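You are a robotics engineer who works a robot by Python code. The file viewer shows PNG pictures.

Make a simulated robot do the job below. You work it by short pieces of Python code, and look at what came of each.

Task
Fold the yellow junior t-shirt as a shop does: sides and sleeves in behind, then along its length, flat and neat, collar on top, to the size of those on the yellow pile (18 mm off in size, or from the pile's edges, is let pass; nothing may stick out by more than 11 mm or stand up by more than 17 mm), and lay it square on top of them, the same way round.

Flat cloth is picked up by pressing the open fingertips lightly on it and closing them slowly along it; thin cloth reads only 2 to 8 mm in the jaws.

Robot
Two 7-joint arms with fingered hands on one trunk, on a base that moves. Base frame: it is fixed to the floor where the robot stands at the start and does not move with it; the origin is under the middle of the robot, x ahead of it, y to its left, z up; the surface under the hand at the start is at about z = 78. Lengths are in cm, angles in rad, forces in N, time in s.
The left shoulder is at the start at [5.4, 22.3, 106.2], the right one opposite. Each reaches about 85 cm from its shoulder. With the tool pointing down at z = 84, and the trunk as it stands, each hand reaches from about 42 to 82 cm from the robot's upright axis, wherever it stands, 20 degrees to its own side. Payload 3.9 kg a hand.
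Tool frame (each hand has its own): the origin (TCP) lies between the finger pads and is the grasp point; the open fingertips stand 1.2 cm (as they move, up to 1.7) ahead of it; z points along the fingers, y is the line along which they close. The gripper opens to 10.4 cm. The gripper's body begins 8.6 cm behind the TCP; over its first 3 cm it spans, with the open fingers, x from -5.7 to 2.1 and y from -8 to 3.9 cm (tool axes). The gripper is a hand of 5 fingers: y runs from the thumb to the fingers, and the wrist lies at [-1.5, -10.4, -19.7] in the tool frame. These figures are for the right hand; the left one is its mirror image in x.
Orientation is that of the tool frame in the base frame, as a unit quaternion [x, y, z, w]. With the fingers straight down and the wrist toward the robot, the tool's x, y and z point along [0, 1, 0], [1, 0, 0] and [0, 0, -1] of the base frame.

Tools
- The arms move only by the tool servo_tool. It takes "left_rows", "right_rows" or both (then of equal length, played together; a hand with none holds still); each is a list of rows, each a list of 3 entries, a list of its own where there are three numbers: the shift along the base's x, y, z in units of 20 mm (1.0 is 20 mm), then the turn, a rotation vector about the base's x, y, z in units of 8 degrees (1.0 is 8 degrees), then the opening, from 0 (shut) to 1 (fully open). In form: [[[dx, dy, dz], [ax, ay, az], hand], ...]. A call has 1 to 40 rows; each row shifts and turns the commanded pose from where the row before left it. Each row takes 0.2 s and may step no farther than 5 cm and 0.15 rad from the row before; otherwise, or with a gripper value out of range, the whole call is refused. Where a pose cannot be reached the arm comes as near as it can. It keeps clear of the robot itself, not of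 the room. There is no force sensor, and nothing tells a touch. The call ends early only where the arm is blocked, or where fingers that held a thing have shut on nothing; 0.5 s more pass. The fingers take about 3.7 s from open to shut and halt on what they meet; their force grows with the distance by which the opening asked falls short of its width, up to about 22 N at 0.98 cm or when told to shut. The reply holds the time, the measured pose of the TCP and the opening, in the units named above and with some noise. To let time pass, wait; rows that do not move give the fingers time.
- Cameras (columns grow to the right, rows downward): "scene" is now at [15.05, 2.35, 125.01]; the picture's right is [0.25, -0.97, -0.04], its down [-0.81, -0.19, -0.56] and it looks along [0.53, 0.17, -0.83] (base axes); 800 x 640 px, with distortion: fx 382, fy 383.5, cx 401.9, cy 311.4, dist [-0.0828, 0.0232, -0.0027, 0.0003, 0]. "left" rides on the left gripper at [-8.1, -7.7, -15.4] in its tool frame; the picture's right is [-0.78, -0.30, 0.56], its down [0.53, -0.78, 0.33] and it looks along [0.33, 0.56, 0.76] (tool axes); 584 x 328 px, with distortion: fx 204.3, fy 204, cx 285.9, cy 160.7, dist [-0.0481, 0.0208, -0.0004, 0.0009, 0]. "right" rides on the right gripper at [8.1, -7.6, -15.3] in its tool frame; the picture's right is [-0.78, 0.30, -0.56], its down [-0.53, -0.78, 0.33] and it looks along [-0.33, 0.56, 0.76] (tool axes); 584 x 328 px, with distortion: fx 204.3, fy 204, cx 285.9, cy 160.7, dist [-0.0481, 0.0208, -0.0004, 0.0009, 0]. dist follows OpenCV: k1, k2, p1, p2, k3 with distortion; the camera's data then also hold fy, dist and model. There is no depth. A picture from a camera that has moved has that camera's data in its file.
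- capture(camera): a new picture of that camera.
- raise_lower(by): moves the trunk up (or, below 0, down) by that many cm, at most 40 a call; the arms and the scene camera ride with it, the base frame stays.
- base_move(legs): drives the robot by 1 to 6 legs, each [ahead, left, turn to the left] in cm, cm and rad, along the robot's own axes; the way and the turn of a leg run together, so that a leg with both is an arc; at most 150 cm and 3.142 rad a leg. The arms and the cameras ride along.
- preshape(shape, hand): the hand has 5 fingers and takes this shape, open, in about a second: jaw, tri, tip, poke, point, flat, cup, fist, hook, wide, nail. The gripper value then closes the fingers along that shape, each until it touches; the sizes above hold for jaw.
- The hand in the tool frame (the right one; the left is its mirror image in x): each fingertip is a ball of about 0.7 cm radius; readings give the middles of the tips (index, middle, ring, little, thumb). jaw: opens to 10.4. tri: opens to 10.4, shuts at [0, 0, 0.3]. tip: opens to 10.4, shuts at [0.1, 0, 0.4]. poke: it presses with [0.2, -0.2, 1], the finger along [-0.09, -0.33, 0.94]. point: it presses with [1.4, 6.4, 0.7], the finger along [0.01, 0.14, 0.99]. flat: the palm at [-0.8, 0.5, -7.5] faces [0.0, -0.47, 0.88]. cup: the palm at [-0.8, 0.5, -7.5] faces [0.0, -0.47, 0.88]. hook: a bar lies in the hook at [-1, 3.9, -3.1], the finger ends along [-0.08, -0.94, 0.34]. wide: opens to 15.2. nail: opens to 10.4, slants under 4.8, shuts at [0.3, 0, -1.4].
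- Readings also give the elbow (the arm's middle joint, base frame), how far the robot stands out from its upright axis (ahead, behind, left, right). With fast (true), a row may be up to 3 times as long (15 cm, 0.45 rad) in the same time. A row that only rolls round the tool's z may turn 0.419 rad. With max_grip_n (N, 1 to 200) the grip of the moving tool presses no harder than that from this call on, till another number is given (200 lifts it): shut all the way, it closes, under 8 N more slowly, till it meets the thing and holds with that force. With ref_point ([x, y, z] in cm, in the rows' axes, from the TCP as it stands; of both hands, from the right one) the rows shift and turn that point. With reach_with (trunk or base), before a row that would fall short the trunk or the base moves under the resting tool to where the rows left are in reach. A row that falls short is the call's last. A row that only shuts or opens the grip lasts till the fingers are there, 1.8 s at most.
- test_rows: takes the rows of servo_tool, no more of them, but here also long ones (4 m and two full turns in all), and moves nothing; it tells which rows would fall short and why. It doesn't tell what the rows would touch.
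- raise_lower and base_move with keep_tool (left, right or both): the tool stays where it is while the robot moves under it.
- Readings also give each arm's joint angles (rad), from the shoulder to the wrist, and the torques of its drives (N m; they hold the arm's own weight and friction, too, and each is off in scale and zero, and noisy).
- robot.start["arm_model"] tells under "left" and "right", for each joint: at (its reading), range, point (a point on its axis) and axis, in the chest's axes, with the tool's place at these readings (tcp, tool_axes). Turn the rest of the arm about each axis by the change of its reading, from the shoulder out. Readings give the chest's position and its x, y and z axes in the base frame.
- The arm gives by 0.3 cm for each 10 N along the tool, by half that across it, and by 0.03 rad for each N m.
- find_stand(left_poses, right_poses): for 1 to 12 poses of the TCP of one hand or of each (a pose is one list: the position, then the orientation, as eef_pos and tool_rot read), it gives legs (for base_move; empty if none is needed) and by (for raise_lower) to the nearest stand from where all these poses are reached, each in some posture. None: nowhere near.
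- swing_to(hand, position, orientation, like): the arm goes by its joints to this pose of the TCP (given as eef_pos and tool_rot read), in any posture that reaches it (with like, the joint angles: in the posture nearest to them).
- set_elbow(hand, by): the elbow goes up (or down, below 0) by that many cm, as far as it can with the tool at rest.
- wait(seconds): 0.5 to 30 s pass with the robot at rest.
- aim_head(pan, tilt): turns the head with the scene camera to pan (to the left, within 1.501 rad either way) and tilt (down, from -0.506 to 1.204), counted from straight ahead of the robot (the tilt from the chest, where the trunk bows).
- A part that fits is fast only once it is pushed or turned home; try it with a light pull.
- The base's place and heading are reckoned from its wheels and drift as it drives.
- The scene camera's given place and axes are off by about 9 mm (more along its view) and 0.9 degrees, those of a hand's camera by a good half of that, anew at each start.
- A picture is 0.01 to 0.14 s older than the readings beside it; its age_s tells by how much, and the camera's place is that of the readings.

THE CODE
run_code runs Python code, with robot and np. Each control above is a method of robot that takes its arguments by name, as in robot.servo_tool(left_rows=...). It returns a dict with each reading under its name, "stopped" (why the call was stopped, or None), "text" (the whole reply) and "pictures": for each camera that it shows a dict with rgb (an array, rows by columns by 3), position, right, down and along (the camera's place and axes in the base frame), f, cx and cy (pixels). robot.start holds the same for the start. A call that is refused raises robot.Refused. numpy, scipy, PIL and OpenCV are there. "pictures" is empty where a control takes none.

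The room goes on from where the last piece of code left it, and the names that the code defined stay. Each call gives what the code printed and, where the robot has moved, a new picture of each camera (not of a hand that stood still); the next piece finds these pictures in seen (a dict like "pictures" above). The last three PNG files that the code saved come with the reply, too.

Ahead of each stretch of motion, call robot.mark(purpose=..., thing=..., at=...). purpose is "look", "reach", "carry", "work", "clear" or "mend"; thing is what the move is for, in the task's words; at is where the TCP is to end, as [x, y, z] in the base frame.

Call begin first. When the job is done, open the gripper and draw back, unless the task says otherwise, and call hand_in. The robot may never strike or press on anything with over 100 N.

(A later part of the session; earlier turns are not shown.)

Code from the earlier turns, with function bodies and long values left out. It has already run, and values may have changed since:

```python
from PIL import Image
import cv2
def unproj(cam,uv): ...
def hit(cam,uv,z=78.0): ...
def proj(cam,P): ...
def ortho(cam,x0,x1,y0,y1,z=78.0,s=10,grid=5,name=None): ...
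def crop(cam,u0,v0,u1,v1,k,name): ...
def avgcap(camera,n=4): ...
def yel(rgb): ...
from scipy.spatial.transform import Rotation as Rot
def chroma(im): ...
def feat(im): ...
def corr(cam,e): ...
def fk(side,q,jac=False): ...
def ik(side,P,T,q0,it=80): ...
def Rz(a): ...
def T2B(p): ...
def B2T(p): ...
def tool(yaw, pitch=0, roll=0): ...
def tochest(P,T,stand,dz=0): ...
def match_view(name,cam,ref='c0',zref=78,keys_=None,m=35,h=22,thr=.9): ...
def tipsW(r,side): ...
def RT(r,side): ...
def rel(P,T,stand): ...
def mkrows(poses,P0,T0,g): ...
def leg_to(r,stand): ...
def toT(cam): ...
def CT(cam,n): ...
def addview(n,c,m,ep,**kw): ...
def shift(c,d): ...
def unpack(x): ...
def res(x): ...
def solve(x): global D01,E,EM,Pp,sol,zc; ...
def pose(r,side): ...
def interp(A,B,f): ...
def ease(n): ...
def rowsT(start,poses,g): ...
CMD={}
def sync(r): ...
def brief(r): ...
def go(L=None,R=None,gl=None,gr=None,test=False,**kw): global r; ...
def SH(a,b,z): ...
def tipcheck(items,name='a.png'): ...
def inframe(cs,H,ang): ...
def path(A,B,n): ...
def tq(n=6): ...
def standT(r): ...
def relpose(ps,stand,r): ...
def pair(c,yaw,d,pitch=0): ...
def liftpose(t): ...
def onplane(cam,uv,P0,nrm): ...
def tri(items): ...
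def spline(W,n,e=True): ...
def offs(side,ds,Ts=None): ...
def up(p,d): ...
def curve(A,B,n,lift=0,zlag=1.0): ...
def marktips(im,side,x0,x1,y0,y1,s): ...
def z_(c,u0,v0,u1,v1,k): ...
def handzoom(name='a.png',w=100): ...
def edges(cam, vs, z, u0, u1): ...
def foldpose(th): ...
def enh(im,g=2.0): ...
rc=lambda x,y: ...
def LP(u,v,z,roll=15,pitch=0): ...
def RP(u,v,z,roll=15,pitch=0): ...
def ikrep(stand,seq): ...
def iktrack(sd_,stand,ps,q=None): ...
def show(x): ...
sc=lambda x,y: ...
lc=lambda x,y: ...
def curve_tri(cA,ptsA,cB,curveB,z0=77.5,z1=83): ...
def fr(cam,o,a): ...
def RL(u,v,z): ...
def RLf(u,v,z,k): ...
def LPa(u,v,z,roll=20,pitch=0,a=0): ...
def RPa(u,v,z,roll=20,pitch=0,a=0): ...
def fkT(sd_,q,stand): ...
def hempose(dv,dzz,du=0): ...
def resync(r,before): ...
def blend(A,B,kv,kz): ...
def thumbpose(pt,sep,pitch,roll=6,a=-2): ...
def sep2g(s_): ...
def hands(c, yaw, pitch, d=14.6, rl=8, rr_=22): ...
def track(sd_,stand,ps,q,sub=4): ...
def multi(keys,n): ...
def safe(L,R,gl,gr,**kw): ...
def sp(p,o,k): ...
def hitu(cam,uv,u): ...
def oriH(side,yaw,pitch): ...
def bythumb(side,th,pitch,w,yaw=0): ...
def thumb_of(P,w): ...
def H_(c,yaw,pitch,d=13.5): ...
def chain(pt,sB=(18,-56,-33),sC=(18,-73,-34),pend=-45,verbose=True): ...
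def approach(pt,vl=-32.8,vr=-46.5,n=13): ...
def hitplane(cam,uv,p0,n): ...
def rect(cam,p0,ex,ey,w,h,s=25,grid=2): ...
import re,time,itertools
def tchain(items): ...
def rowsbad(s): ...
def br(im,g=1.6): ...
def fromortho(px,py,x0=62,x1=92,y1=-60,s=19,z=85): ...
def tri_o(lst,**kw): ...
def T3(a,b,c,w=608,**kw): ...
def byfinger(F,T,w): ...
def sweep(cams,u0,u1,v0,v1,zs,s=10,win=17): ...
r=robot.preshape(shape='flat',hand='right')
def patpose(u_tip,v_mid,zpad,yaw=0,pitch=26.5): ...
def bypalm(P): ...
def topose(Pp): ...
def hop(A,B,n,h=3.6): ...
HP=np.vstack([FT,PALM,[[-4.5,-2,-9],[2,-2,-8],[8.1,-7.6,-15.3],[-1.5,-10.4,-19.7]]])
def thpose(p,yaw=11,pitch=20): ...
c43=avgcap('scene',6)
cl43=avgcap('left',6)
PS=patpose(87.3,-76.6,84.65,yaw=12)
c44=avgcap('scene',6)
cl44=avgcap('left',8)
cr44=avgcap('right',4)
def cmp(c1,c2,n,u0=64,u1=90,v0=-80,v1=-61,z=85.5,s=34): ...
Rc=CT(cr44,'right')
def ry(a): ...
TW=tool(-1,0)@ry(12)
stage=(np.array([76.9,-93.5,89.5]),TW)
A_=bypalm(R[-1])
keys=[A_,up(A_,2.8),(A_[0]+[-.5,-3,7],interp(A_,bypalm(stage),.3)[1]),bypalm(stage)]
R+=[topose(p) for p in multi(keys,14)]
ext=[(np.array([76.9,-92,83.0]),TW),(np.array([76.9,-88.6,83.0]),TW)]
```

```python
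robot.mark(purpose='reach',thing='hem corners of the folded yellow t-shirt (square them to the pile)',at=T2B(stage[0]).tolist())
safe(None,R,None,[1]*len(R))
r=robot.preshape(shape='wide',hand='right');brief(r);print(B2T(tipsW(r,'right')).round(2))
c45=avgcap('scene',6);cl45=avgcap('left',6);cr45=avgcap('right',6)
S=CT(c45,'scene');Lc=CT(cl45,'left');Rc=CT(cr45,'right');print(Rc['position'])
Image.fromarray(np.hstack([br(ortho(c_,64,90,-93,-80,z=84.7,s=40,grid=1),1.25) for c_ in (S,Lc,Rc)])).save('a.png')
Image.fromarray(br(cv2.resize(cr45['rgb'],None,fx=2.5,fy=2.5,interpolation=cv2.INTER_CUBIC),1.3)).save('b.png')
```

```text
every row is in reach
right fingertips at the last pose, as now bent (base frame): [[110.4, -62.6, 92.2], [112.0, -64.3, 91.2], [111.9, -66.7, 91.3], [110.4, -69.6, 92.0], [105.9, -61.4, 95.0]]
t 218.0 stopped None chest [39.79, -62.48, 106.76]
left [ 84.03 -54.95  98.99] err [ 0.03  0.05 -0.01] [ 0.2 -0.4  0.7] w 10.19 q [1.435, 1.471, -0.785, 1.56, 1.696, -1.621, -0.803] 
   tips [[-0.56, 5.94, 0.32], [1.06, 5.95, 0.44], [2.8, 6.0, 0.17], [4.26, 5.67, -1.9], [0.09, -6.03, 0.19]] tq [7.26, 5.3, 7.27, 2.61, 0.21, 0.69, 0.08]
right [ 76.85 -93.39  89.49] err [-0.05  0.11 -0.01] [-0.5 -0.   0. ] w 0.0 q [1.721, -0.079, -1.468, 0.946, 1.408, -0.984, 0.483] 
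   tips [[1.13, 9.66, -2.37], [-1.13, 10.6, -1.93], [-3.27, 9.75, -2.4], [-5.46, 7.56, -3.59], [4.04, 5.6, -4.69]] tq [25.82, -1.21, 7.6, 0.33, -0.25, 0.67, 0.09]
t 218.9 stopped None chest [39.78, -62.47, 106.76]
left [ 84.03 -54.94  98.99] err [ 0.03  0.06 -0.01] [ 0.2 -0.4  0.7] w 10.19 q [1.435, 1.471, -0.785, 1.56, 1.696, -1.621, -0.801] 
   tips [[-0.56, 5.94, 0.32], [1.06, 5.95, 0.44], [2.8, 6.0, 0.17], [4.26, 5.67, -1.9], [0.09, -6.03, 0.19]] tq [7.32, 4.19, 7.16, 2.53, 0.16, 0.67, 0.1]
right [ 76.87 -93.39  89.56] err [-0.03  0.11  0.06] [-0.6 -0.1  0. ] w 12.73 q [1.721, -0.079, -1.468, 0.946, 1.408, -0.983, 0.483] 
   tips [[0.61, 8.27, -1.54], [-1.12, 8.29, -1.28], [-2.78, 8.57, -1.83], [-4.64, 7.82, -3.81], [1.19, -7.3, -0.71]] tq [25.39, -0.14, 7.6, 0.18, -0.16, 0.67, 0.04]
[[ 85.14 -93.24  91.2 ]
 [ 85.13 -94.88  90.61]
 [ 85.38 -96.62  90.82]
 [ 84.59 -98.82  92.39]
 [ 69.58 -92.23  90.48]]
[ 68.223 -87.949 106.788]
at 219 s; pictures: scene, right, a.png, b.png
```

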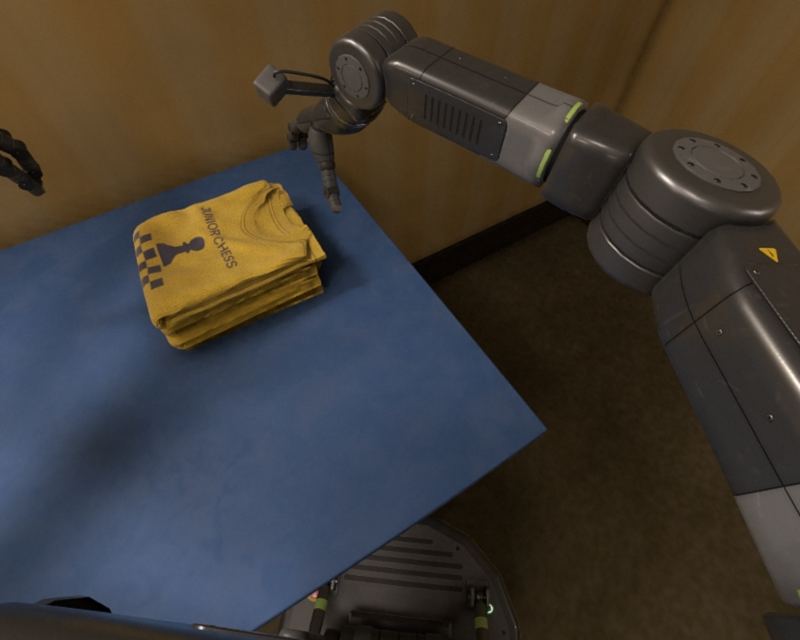

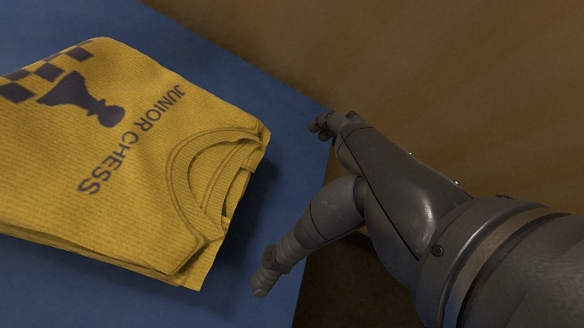

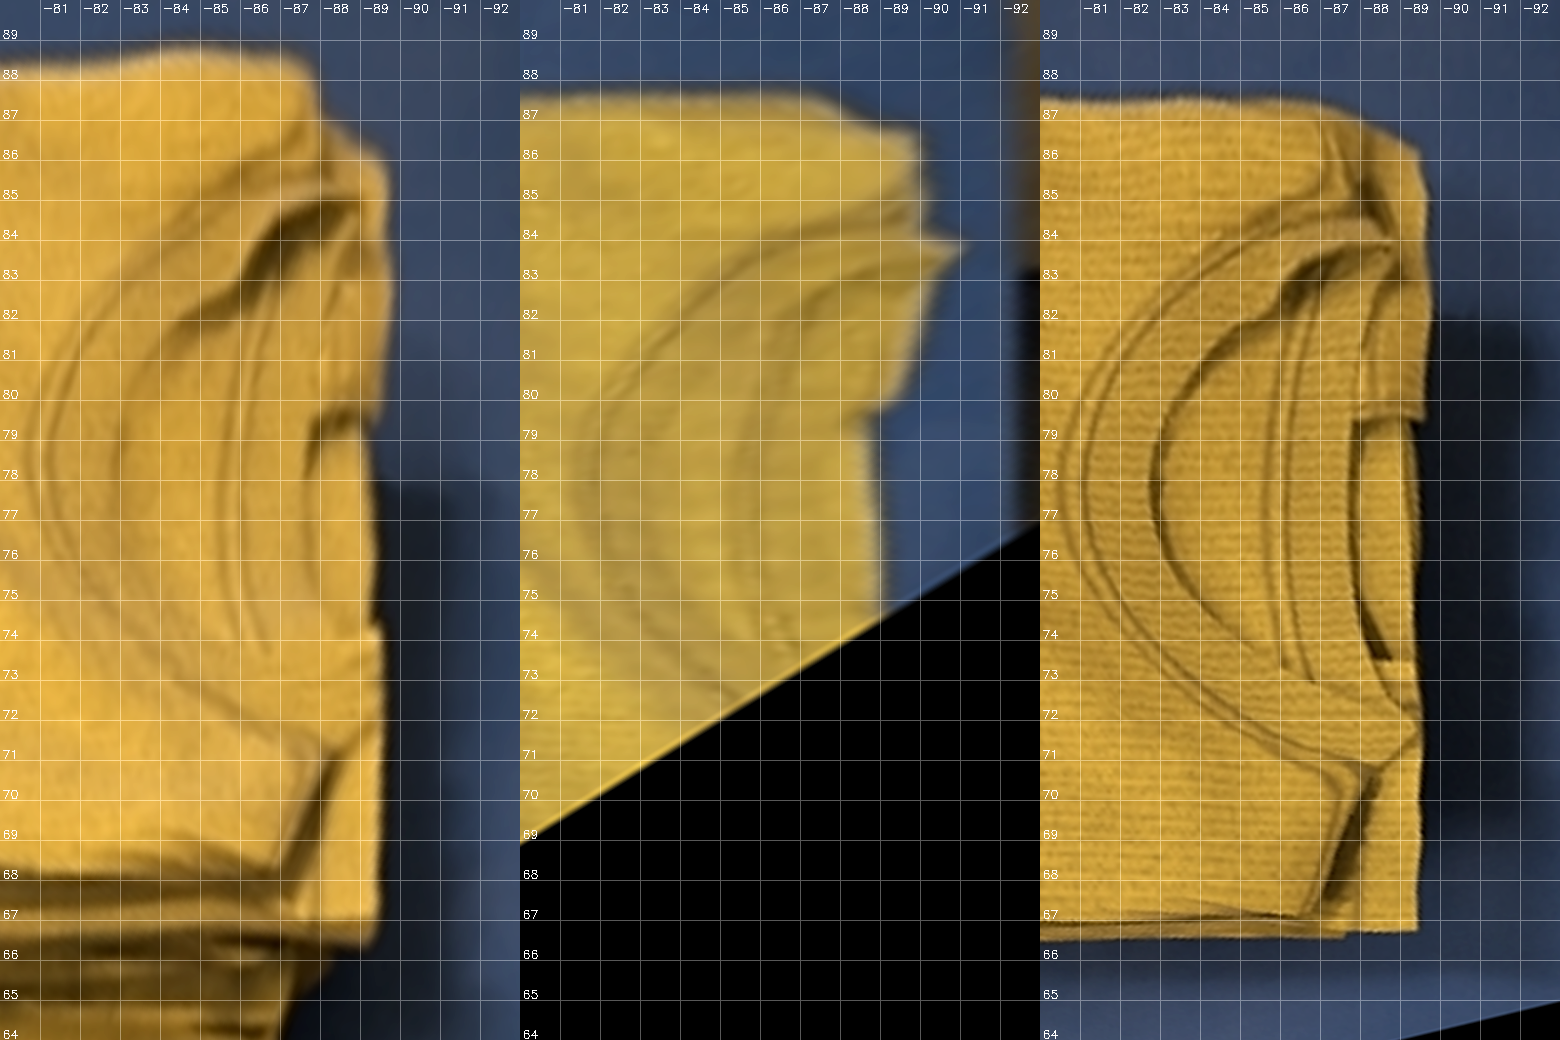

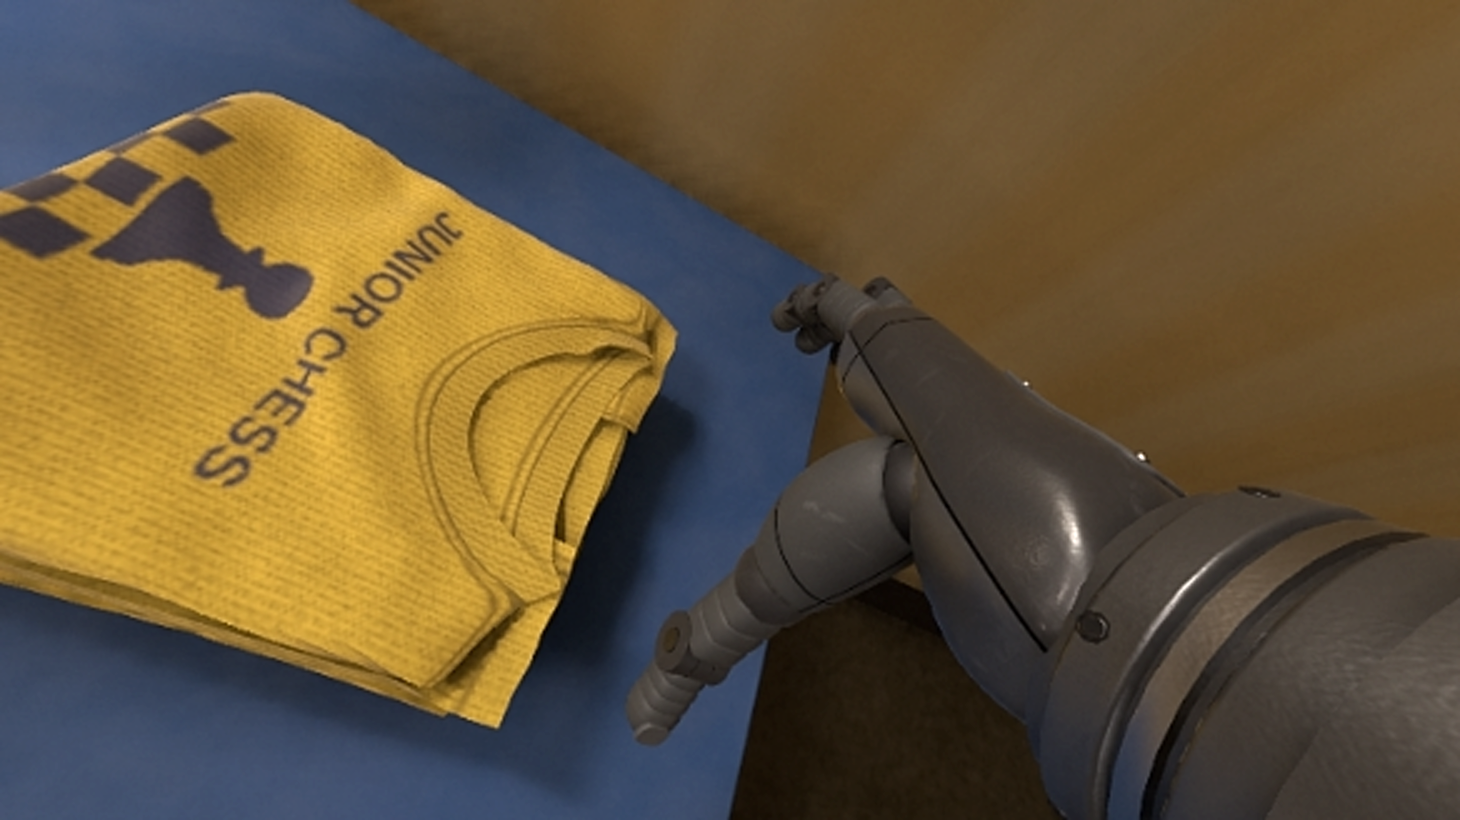

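```python
t=robot.test_rows(right_rows=[[[0,0,0],[0,0,0],1]]);print(t['text'])
tipsB=np.array(eval(re.search(r'right fingertips.*?: (\[\[.*\]\])',t['text']).group(1)))
P_,T_=pose(r,'right');WT=(B2T(tipsB)-P_)@T_;print(WT.round(2))
def pushpose(c,roll=25):
    # index and thumb tips level, their line along u, its middle at c
    d=WT[0]-WT[4];d/=np.linalg.norm(d);T0=tool(0,0)@ry(roll);e=T0@d
    ax=np.cross(e,[1,0,0]);T=Rot.from_rotvec(ax/np.linalg.norm(ax)*np.arcsin(np.linalg.norm(ax))).as_matrix()@T0
    return (np.array(c,float)-T@(WT[0]+WT[4])/2,T)
Pp=pushpose([76.9,-88.7,84.3]);print(Pp[0],(Pp[0]+WT@Pp[1].T).round(2))
R=multi([CMD['right'],pushpose([76.9,-92.8,86.2]),pushpose([76.9,-91.8,84.4]),pushpose([76.9,-90.9,84.3])],9)+[pushpose([76.9,v,84.3]) for v in (-90.55,-90.2,-89.85,-89.5,-89.2,-88.95,-88.8,-88.75)]
go(None,R,None,[1]*len(R),test=True)
```

```text
every row is in reach
right fingertips at the last pose, as now bent (base frame): [[109.3, -63.3, 91.0], [109.7, -64.9, 90.6], [110.3, -66.5, 90.7], [110.4, -68.8, 92.4], [93.7, -68.0, 90.6]]
[[ 0.57  8.34 -1.34]
 [-1.12  8.27 -1.27]
 [-2.78  8.39 -1.71]
 [-4.63  7.83 -3.82]
 [ 0.42 -7.95 -0.99]]
[ 76.678 -88.658  83.04 ] [[ 85.05 -88.7   84.3 ]
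 [ 84.96 -90.21  83.53]
 [ 85.08 -91.89  83.22]
 [ 84.55 -94.46  84.36]
 [ 68.75 -88.7   84.3 ]]
every row is in reach
right fingertips at the last pose, as now bent (base frame): [[107.7, -59.0, 84.4], [108.1, -60.4, 83.6], [108.7, -62.0, 83.3], [108.9, -64.6, 84.5], [92.1, -63.8, 84.3]]
at 219 s; pictures: scene
```

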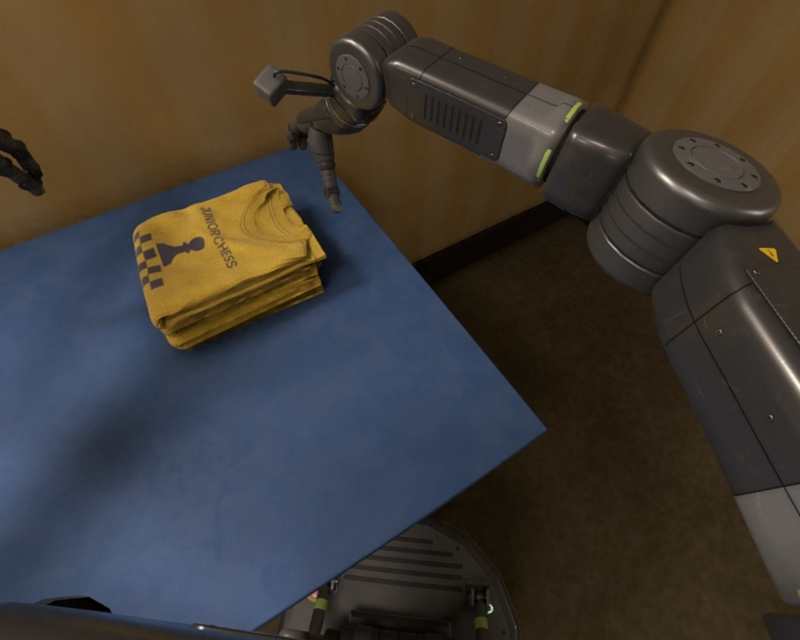

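```python
robot.mark(purpose='work',thing='hem corners of the folded yellow t-shirt (square them to the pile)',at=T2B(R[-1][0]).tolist())
safe(None,R,None,[1]*len(R));print(B2T(tipsW(r,'right')).round(2))
c46=avgcap('scene',6);cl46=avgcap('left',6);cr46=avgcap('right',6)
S=CT(c46,'scene');Lc=CT(cl46,'left');Rc=CT(cr46,'right');print(Rc['position'])
Image.fromarray(np.hstack([br(ortho(c_,64,90,-93,-80,z=84.7,s=40,grid=1),1.25) for c_ in (S,Lc,Rc)])).save('a.png')
Image.fromarray(np.vstack([rect(CT(c_,'scene'),[67.0,-62,90],np.array([0,-1.,0]),np.array([0,0,-1.]),30,13,s=45,grid=1) for c_ in (c45,c46)])).save('b.png')
Image.fromarray(cmp(cl45,cl46,'left')).save('c.png')
```

```text
every row is in reach
right fingertips at the last pose, as now bent (base frame): [[107.7, -59.0, 84.4], [108.1, -60.4, 83.6], [108.7, -62.0, 83.3], [108.9, -64.6, 84.5], [92.1, -63.8, 84.3]]
t 222.6 stopped None chest [39.76, -62.47, 106.82]
left [ 84.03 -54.95  98.99] err [ 0.03  0.05 -0.01] [ 0.2 -0.4  0.7] w 10.19 q [1.433, 1.471, -0.787, 1.56, 1.696, -1.62, -0.803] 
   tips [[-0.56, 5.94, 0.32], [1.06, 5.95, 0.44], [2.8, 6.0, 0.17], [4.26, 5.67, -1.9], [0.09, -6.03, 0.19]] tq [7.38, 4.7, 7.18, 2.68, 0.16, 0.67, 0.12]
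right [ 76.68 -88.65  83.06] err [0.   0.06 0.02] [-0.5 -0.3 -0.2] w 15.12 q [1.567, -0.101, -1.478, 0.909, 1.524, -0.827, 0.45] 
   tips [[0.54, 8.21, -1.41], [-1.12, 8.29, -1.28], [-2.82, 8.32, -1.67], [-4.59, 7.79, -3.79], [0.07, -8.4, -1.52]] tq [24.14, -2.23, 7.74, 1.07, 0.04, 0.61, 0.04]
[[ 84.92 -88.76  84.41]
 [ 84.98 -90.22  83.61]
 [ 85.   -91.93  83.26]
 [ 84.49 -94.41  84.46]
 [ 68.31 -89.2   84.63]]
[ 68.341 -87.369 101.227]
at 223 s; pictures: scene, right, a.png, b.png, c.png
```

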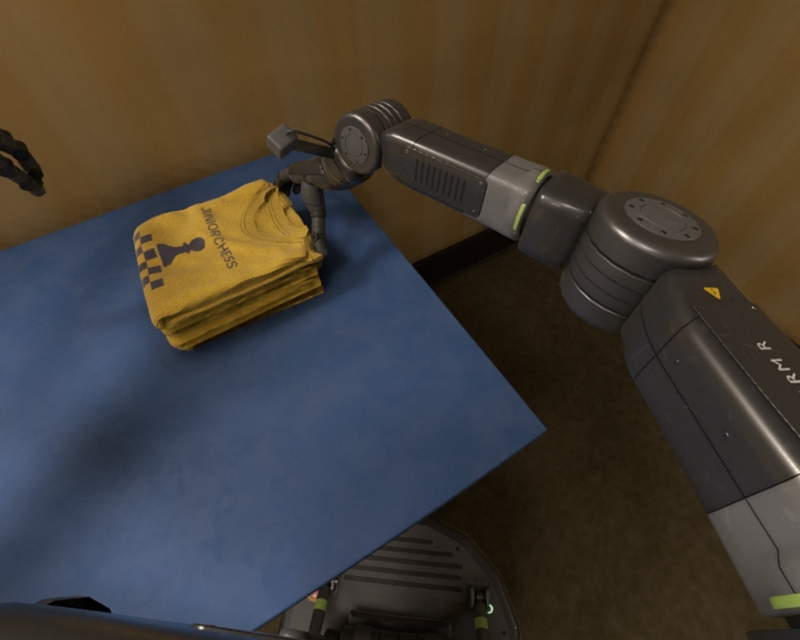

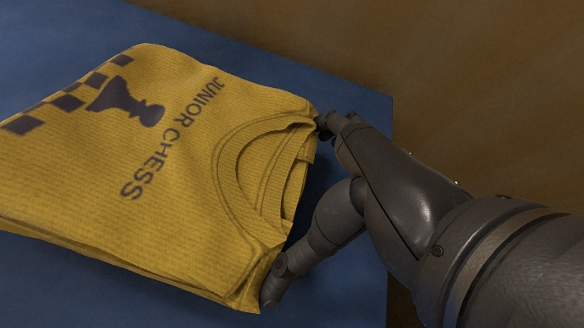

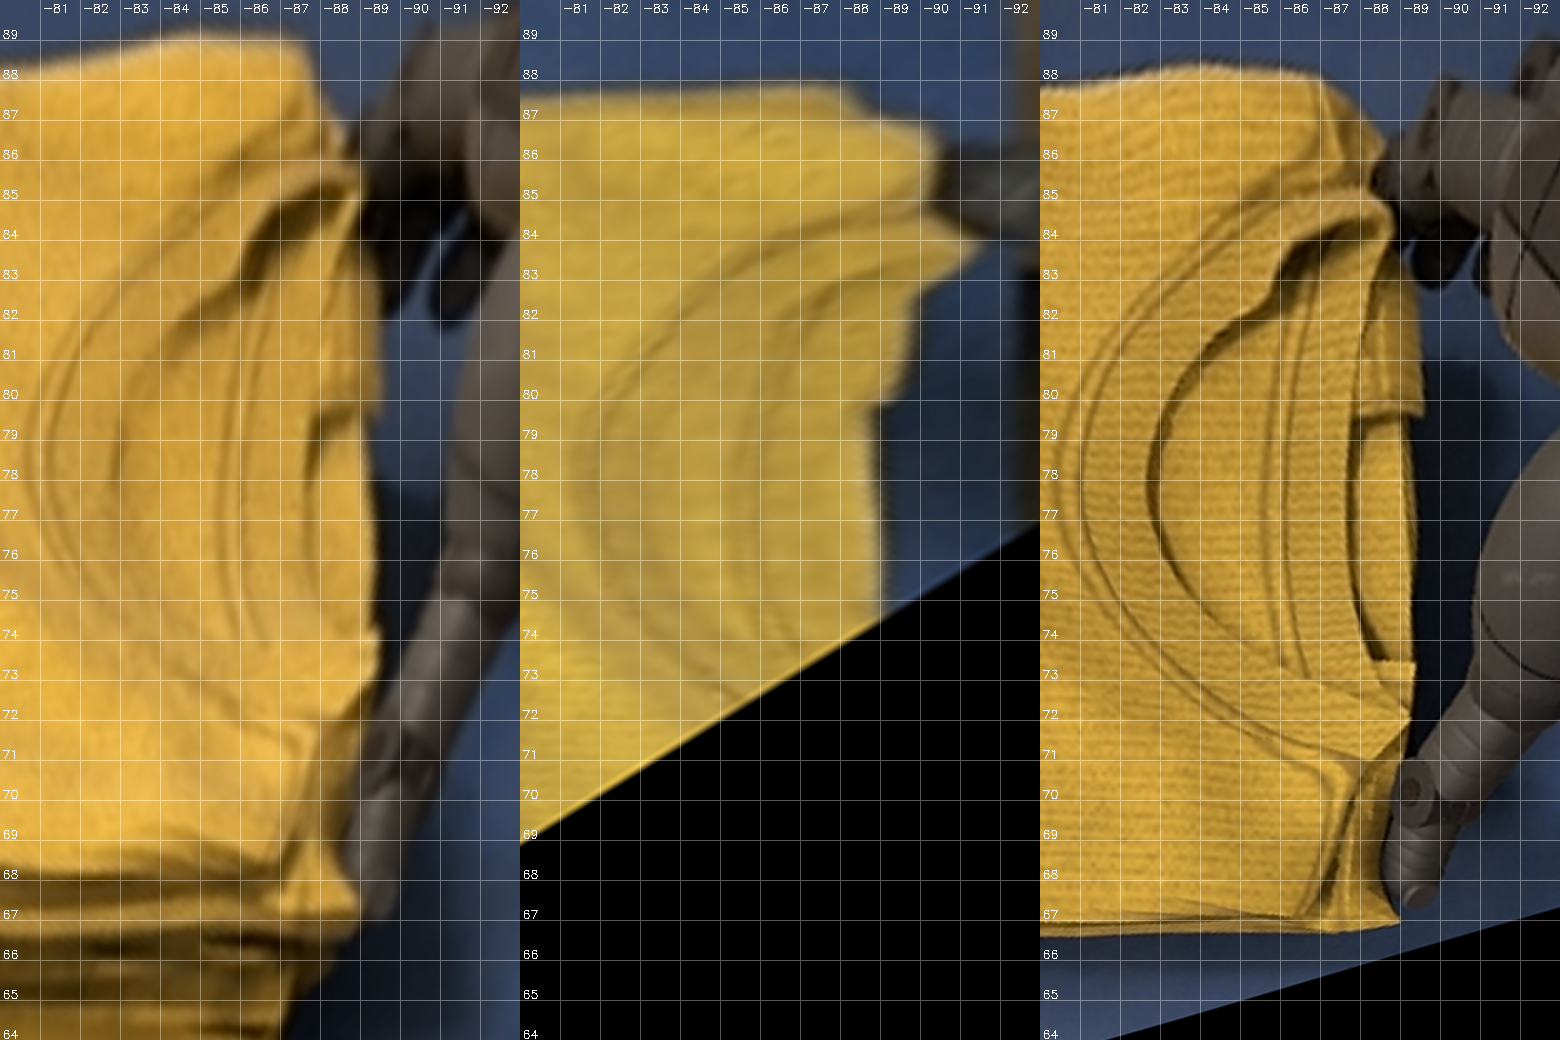

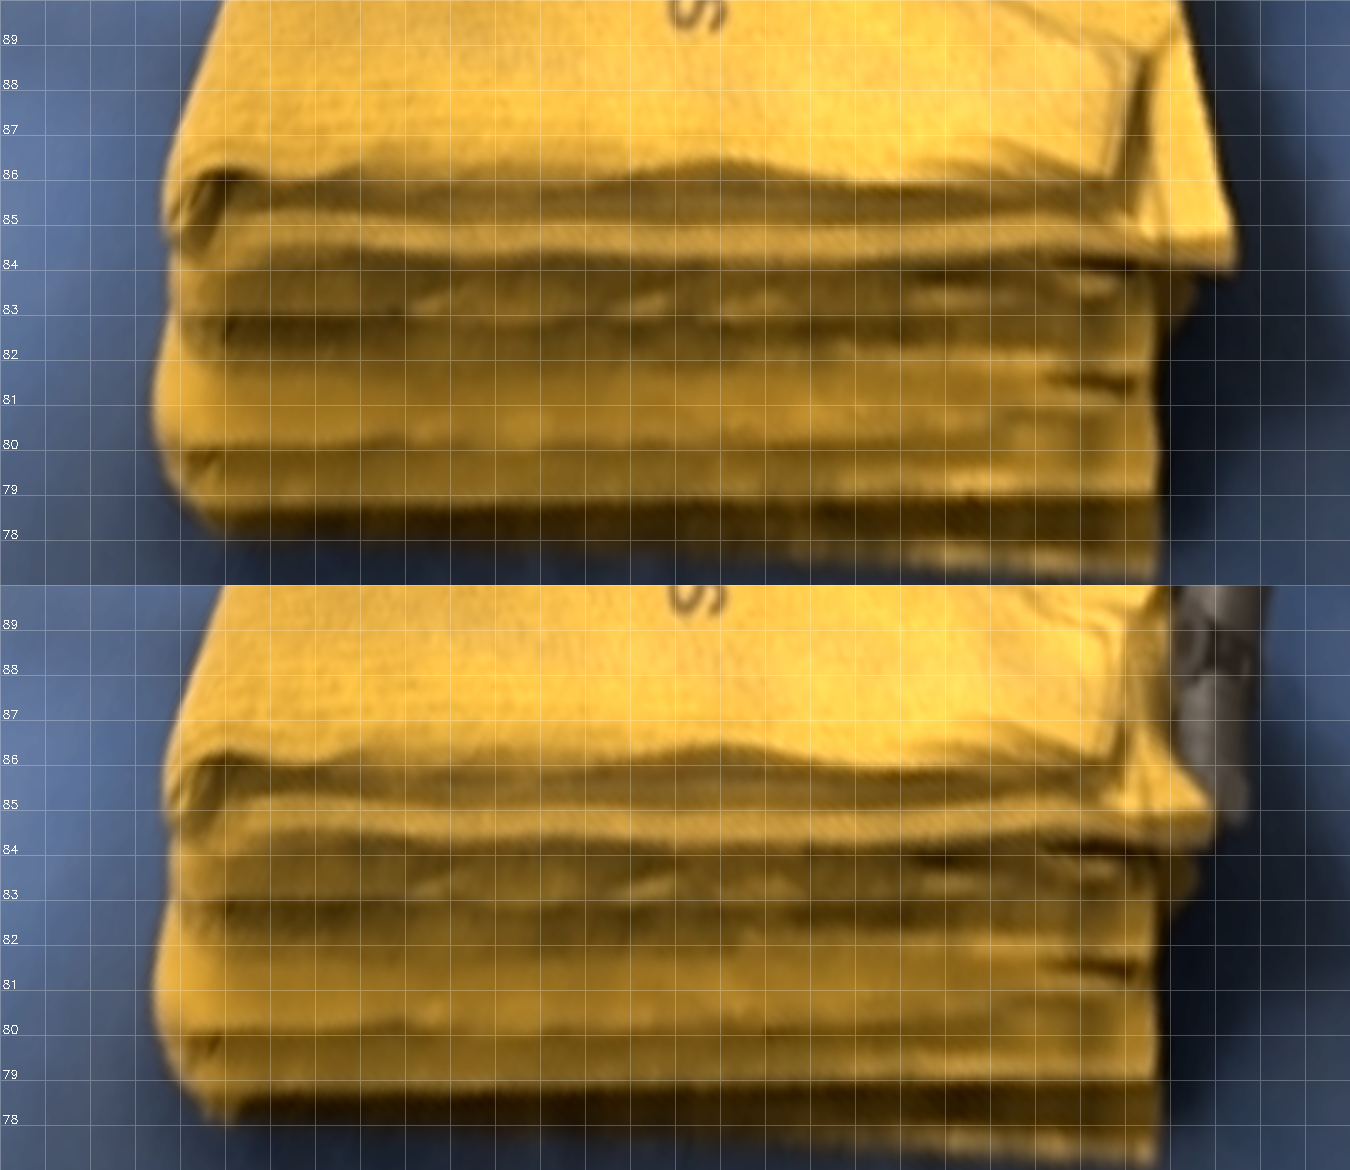

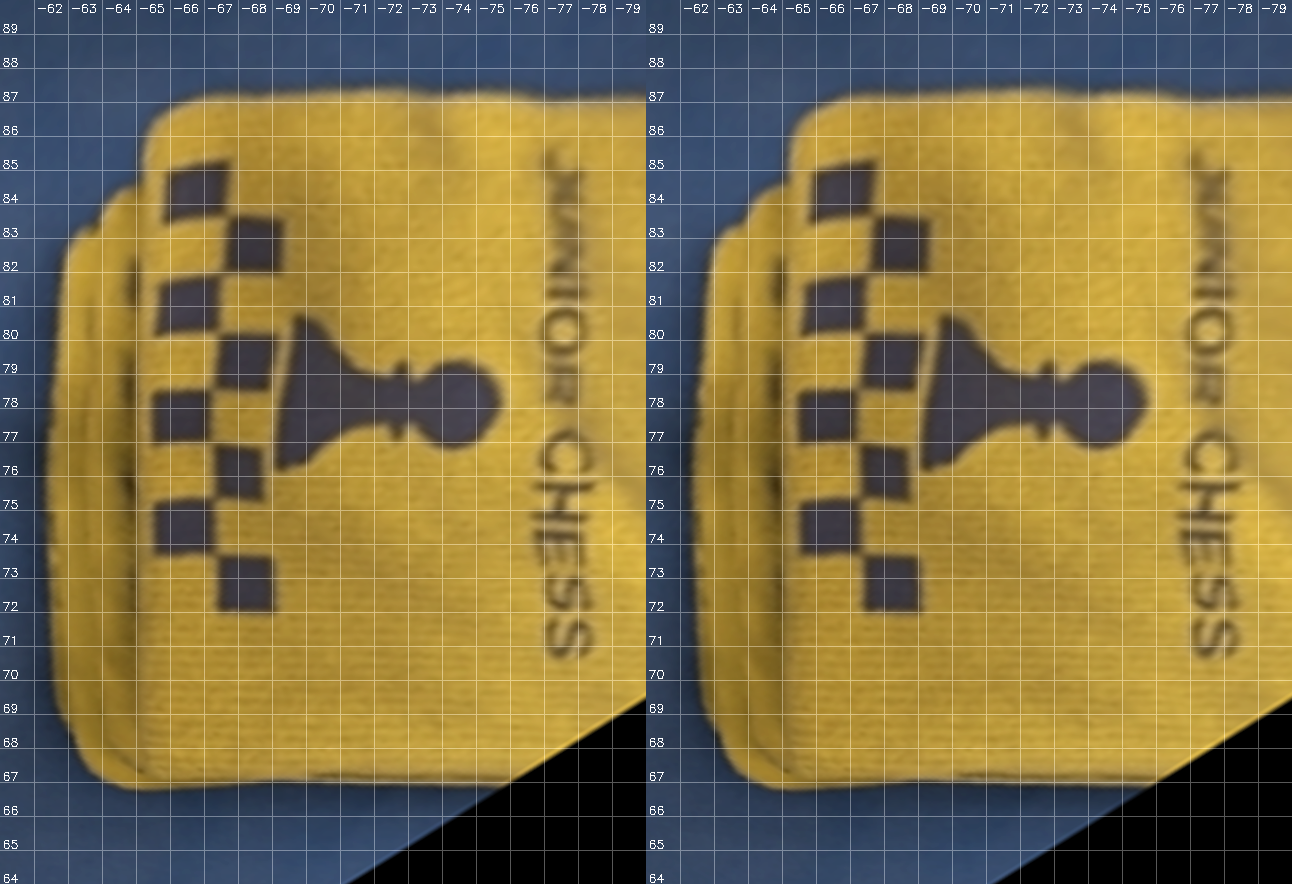

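```python
WT=np.array(r['right_fingertips'])
R=[pushpose([76.7,v,z]) for v,z in ((-88.8,84.55),(-88.6,84.65),(-88.45,84.72),(-88.42,84.75),(-88.42,84.75),(-88.9,84.8),(-89.8,84.8),(-90.8,84.8),(-91.5,84.8))]
G=[1]*len(R)
Tp=R[-1][1];print((R[3][0]+WT@Tp.T).round(2))
# narrow to 7.6 cm while backed off; the tips come forward to about z=+0.3 as it closes
Pn=(np.array([76.8,-91.6,84.4])-Tp@np.array([.3,0,.35]),Tp)
for i in range(1,11):
    R.append(interp(R[8],Pn,min(1,i/6)));G.append(max(.5,1-.054*i))
robot.mark(purpose='work',thing='hem of the folded yellow t-shirt (square it to the pile)',at=T2B(R[3][0]).tolist())
safe(None,R,None,G);print(B2T(tipsW(r,'right')).round(2))
c47=avgcap('scene',6);cl47=avgcap('left',6);cr47=avgcap('right',6)
S=CT(c47,'scene');Lc=CT(cl47,'left');Rc=CT(cr47,'right');print(Rc['position'])
Image.fromarray(np.hstack([br(ortho(c_,64,90,-93,-80,z=84.7,s=40,grid=1),1.25) for c_ in (S,Lc,Rc)])).save('a.png')
Image.fromarray(np.vstack([rect(CT(c_,'scene'),[67.0,-62,90],np.array([0,-1.,0]),np.array([0,0,-1.]),30,13,s=45,grid=1) for c_ in (c45,c47)])).save('b.png')
Image.fromarray(br(z_(cr47,130,60,350,328,4),1.3)).save('c.png')
```

```text
[[ 85.01 -88.42  84.75]
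 [ 85.04 -89.87  83.93]
 [ 85.02 -91.58  83.57]
 [ 84.43 -94.06  84.74]
 [ 68.39 -88.42  84.75]]
every row is in reach
right fingertips at the last pose, as now bent (base frame): [[108.8, -62.4, 86.1], [109.2, -63.8, 85.3], [109.7, -65.5, 85.0], [109.9, -68.0, 86.2], [92.9, -67.5, 86.0]]
t 227.8 stopped None chest [39.79, -62.49, 106.75]
left [ 84.03 -54.95  98.99] err [ 0.03  0.05 -0.01] [ 0.2 -0.4  0.7] w 10.19 q [1.435, 1.471, -0.785, 1.56, 1.696, -1.621, -0.803] 
   tips [[-0.56, 5.94, 0.32], [1.06, 5.95, 0.44], [2.8, 6.0, 0.17], [4.26, 5.67, -1.9], [0.09, -6.03, 0.19]] tq [7.29, 4.52, 7.22, 2.57, 0.2, 0.67, 0.08]
right [ 76.7  -91.97  84.65] err [-0.09  0.05  0.06] [-0.4 -0.2  0.3] w 7.45 q [1.597, -0.042, -1.471, 0.925, 1.567, -0.833, 0.419] 
   tips [[0.63, 4.55, 0.45], [-1.12, 4.47, 0.37], [-2.72, 4.62, -0.08], [-4.27, 4.69, -1.37], [-0.02, -4.64, 0.37]] tq [25.62, -1.2, 7.69, 0.89, 0.09, 0.66, 0.04]
[[ 81.27 -91.32  84.49]
 [ 81.15 -92.94  83.84]
 [ 81.26 -94.58  83.58]
 [ 81.29 -96.53  84.11]
 [ 72.07 -91.73  84.32]]
[ 68.085 -90.562 102.691]
at 228 s; pictures: scene, right, a.png, b.png, c.png
```

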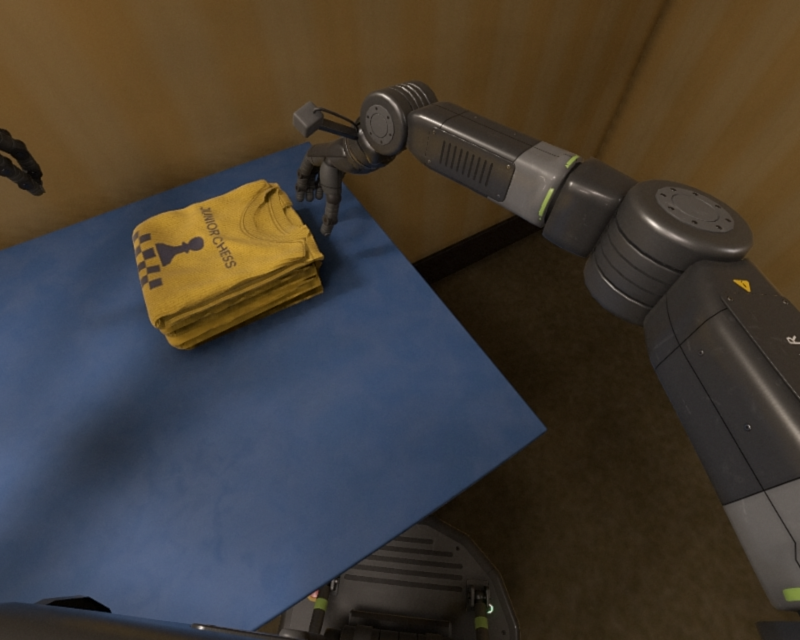

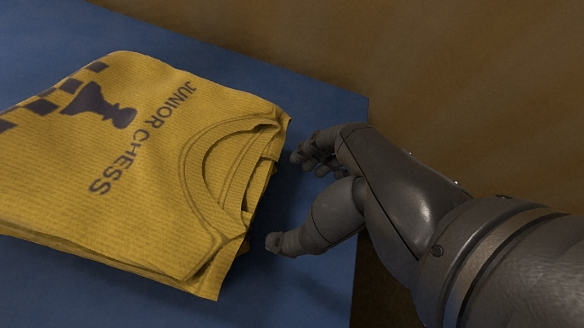

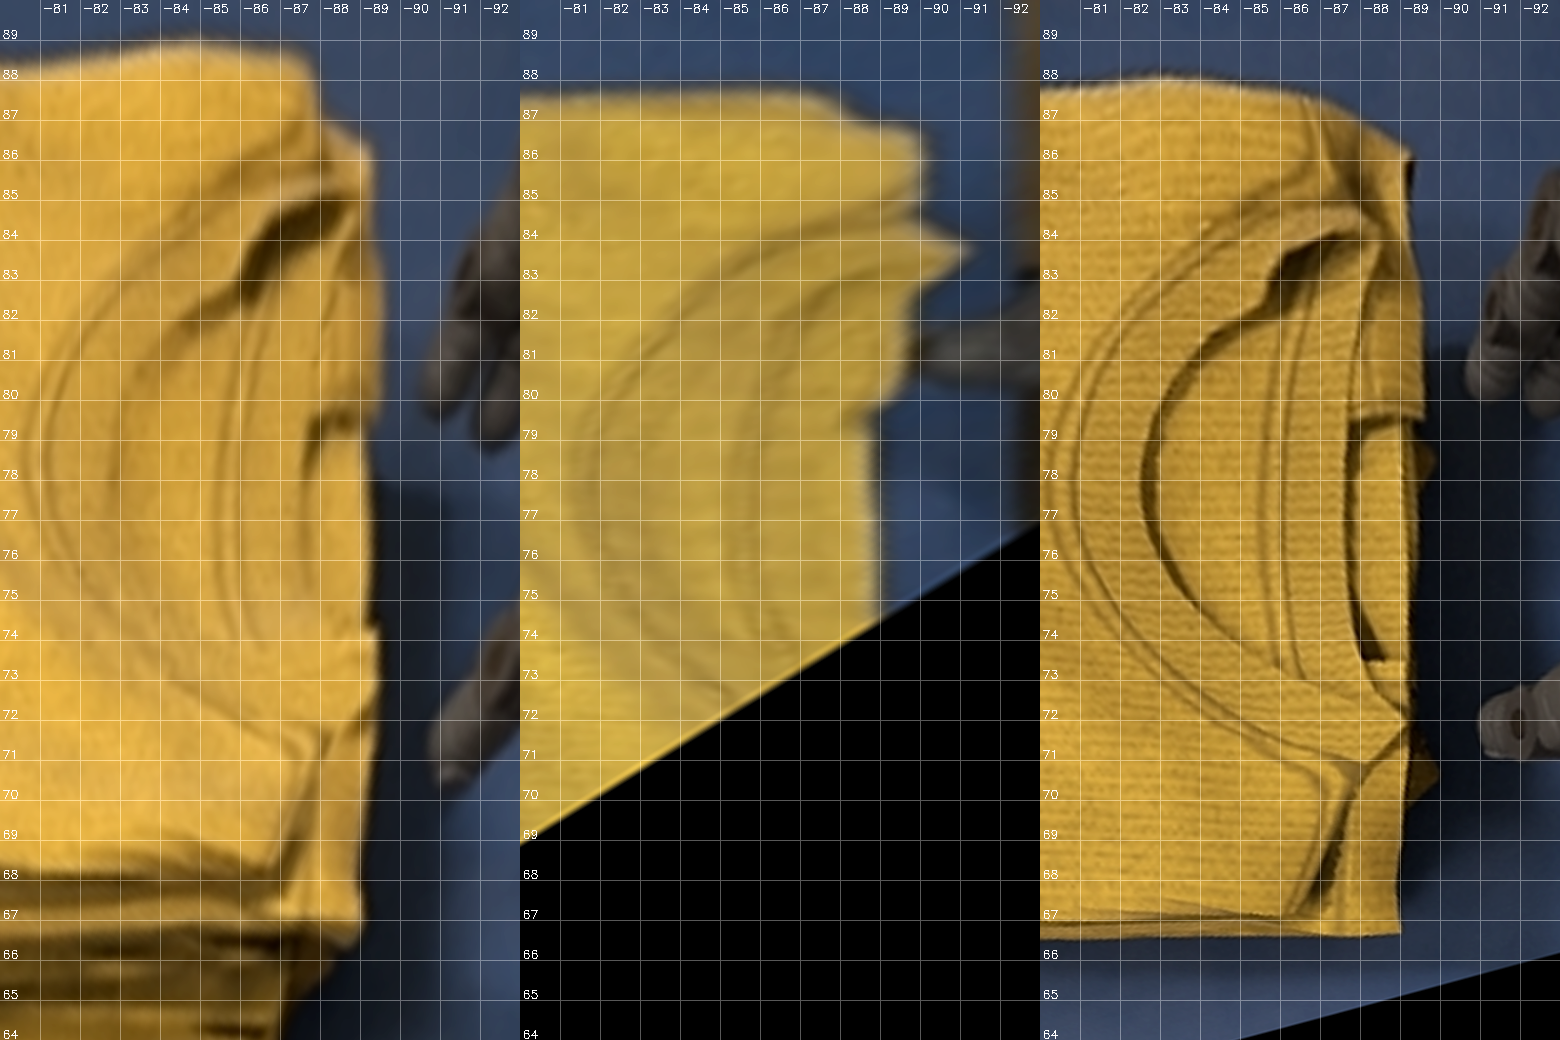

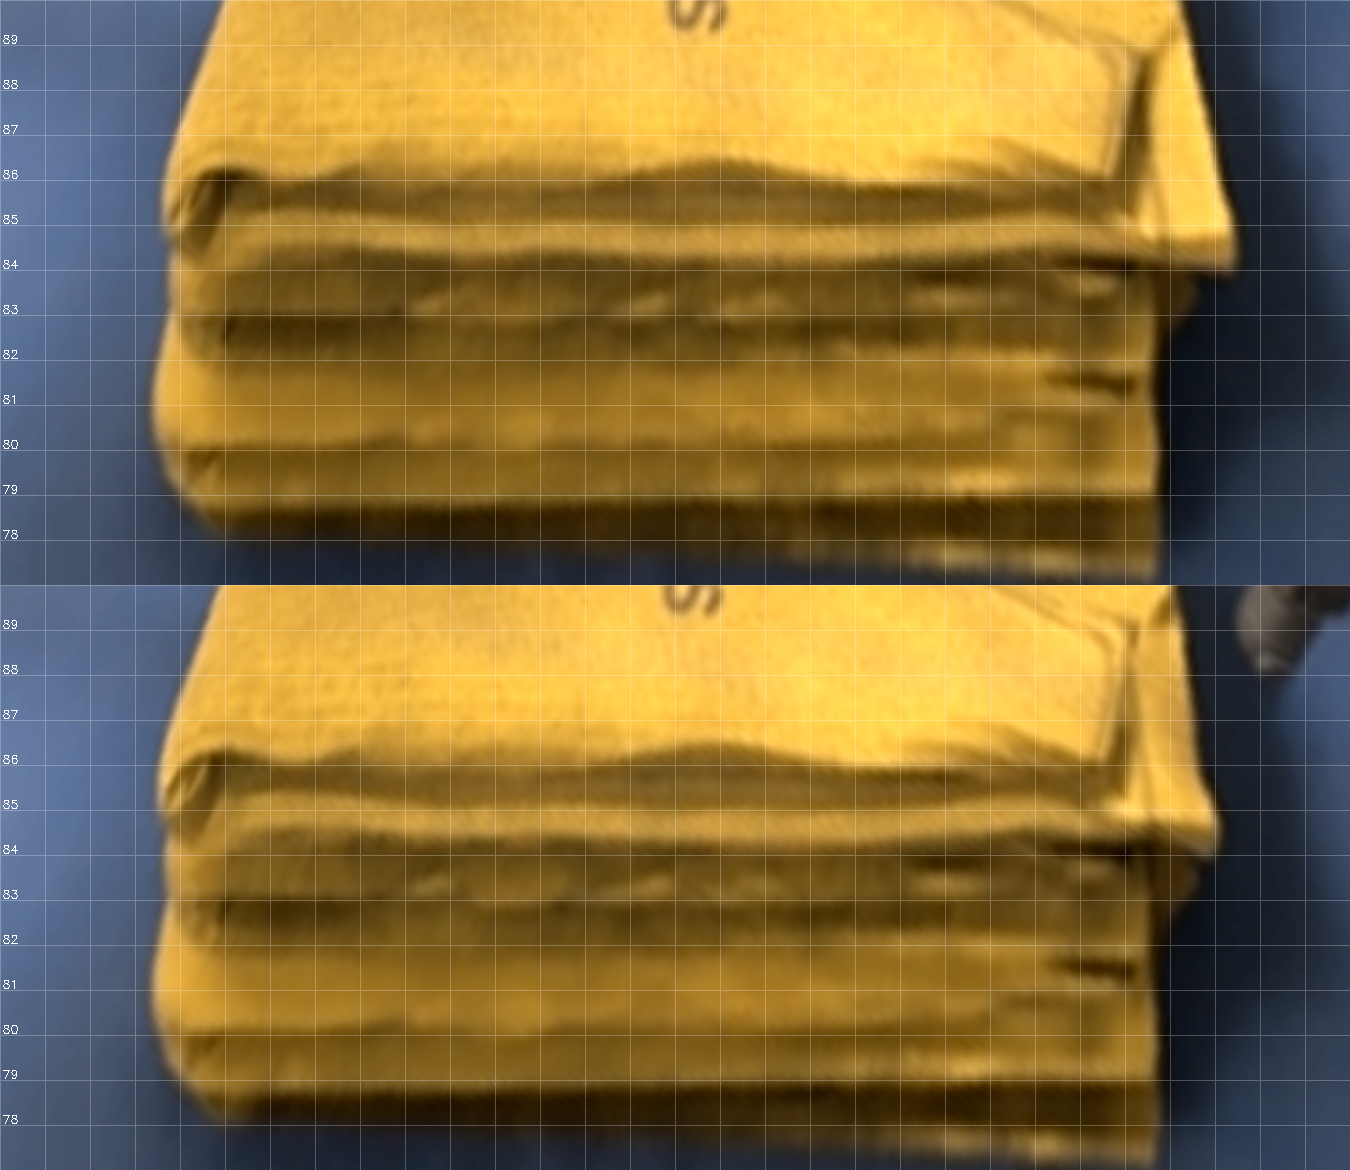

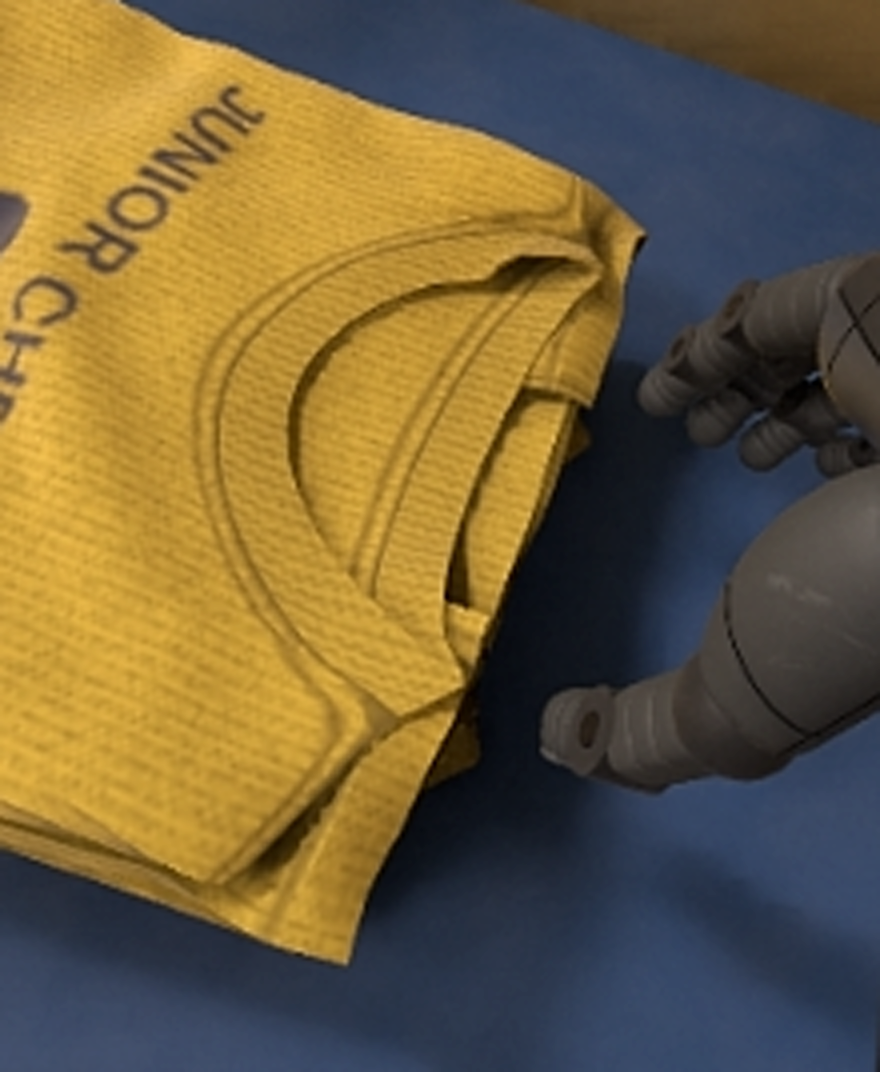

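```python
WT=np.array(r['right_fingertips'])
seq=((-90.9,84.45),(-90.2,84.4),(-89.6,84.45),(-89.1,84.55),(-88.7,84.7),(-88.4,84.75),(-88.3,84.78),(-88.3,84.78),(-88.8,84.8),(-89.7,84.8),(-90.6,84.75),(-91.0,84.6))
R=[pushpose([76.9,v,z]) for v,z in seq];G=[.5]*len(R)
print((R[6][0]+WT@R[6][1].T).round(2))
Tp=R[-1][1];Pn=(R[-1][0]+[0,0,-.2],Tp)
for i in range(1,8):
    R.append(interp(R[11],Pn,min(1,i/6)));G.append(max(.13,.5-.056*i))
robot.mark(purpose='work',thing='hem of the folded yellow t-shirt (square it to the pile)',at=T2B(R[6][0]).tolist())
safe(None,R,None,G);print(B2T(tipsW(r,'right')).round(2))
c48=avgcap('scene',6);cl48=avgcap('left',6);cr48=avgcap('right',6)
S=CT(c48,'scene');Lc=CT(cl48,'left');Rc=CT(cr48,'right');print(Rc['position'])
Image.fromarray(np.hstack([br(ortho(c_,64,90,-93,-80,z=84.7,s=40,grid=1),1.25) for c_ in (S,Lc,Rc)])).save('a.png')
Image.fromarray(np.vstack([rect(CT(c_,'scene'),[67.0,-62,90],np.array([0,-1.,0]),np.array([0,0,-1.]),30,13,s=45,grid=1) for c_ in (c45,c48)])).save('b.png')
Image.fromarray(cmp(cl45,cl48,'left')).save('c.png')
```

```text
[[ 81.51 -88.3   84.78]
 [ 81.3  -89.91  84.12]
 [ 81.34 -91.56  83.85]
 [ 81.28 -93.51  84.36]
 [ 72.29 -88.3   84.78]]
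every row is in reach
right fingertips at the last pose, as now bent (base frame): [[105.0, -62.3, 84.5], [105.3, -63.8, 83.8], [105.8, -65.3, 83.5], [106.4, -67.3, 84.1], [96.2, -65.0, 84.5]]
t 234.7 stopped None chest [39.79, -62.48, 106.75]
left [ 84.03 -54.95  98.99] err [ 0.03  0.05 -0.01] [ 0.2 -0.4  0.7] w 10.19 q [1.435, 1.471, -0.785, 1.56, 1.696, -1.621, -0.801] 
   tips [[-0.56, 5.94, 0.32], [1.06, 5.95, 0.44], [2.8, 6.0, 0.17], [4.26, 5.67, -1.9], [0.09, -6.03, 0.19]] tq [7.44, 4.74, 7.21, 2.56, 0.21, 0.65, 0.06]
right [ 76.86 -91.39  84.78] err [-0.05  0.06  0.14] [-0.4  0.   0.1] w 1.81 q [1.604, -0.056, -1.477, 0.93, 1.524, -0.843, 0.504] 
   tips [[0.57, 1.71, 0.33], [-1.09, 1.73, 0.51], [-2.71, 1.72, -0.04], [-4.28, 1.98, -1.21], [0.01, -1.71, 0.24]] tq [25.42, -1.55, 7.6, 0.73, 0.04, 0.49, -0.01]
[[ 78.61 -90.85  84.68]
 [ 78.52 -92.28  83.83]
 [ 78.39 -93.98  83.65]
 [ 78.54 -95.91  84.06]
 [ 75.16 -91.17  84.6 ]]
[ 68.645 -89.66  102.97 ]
at 235 s; pictures: scene, right, a.png, b.png, c.png
```

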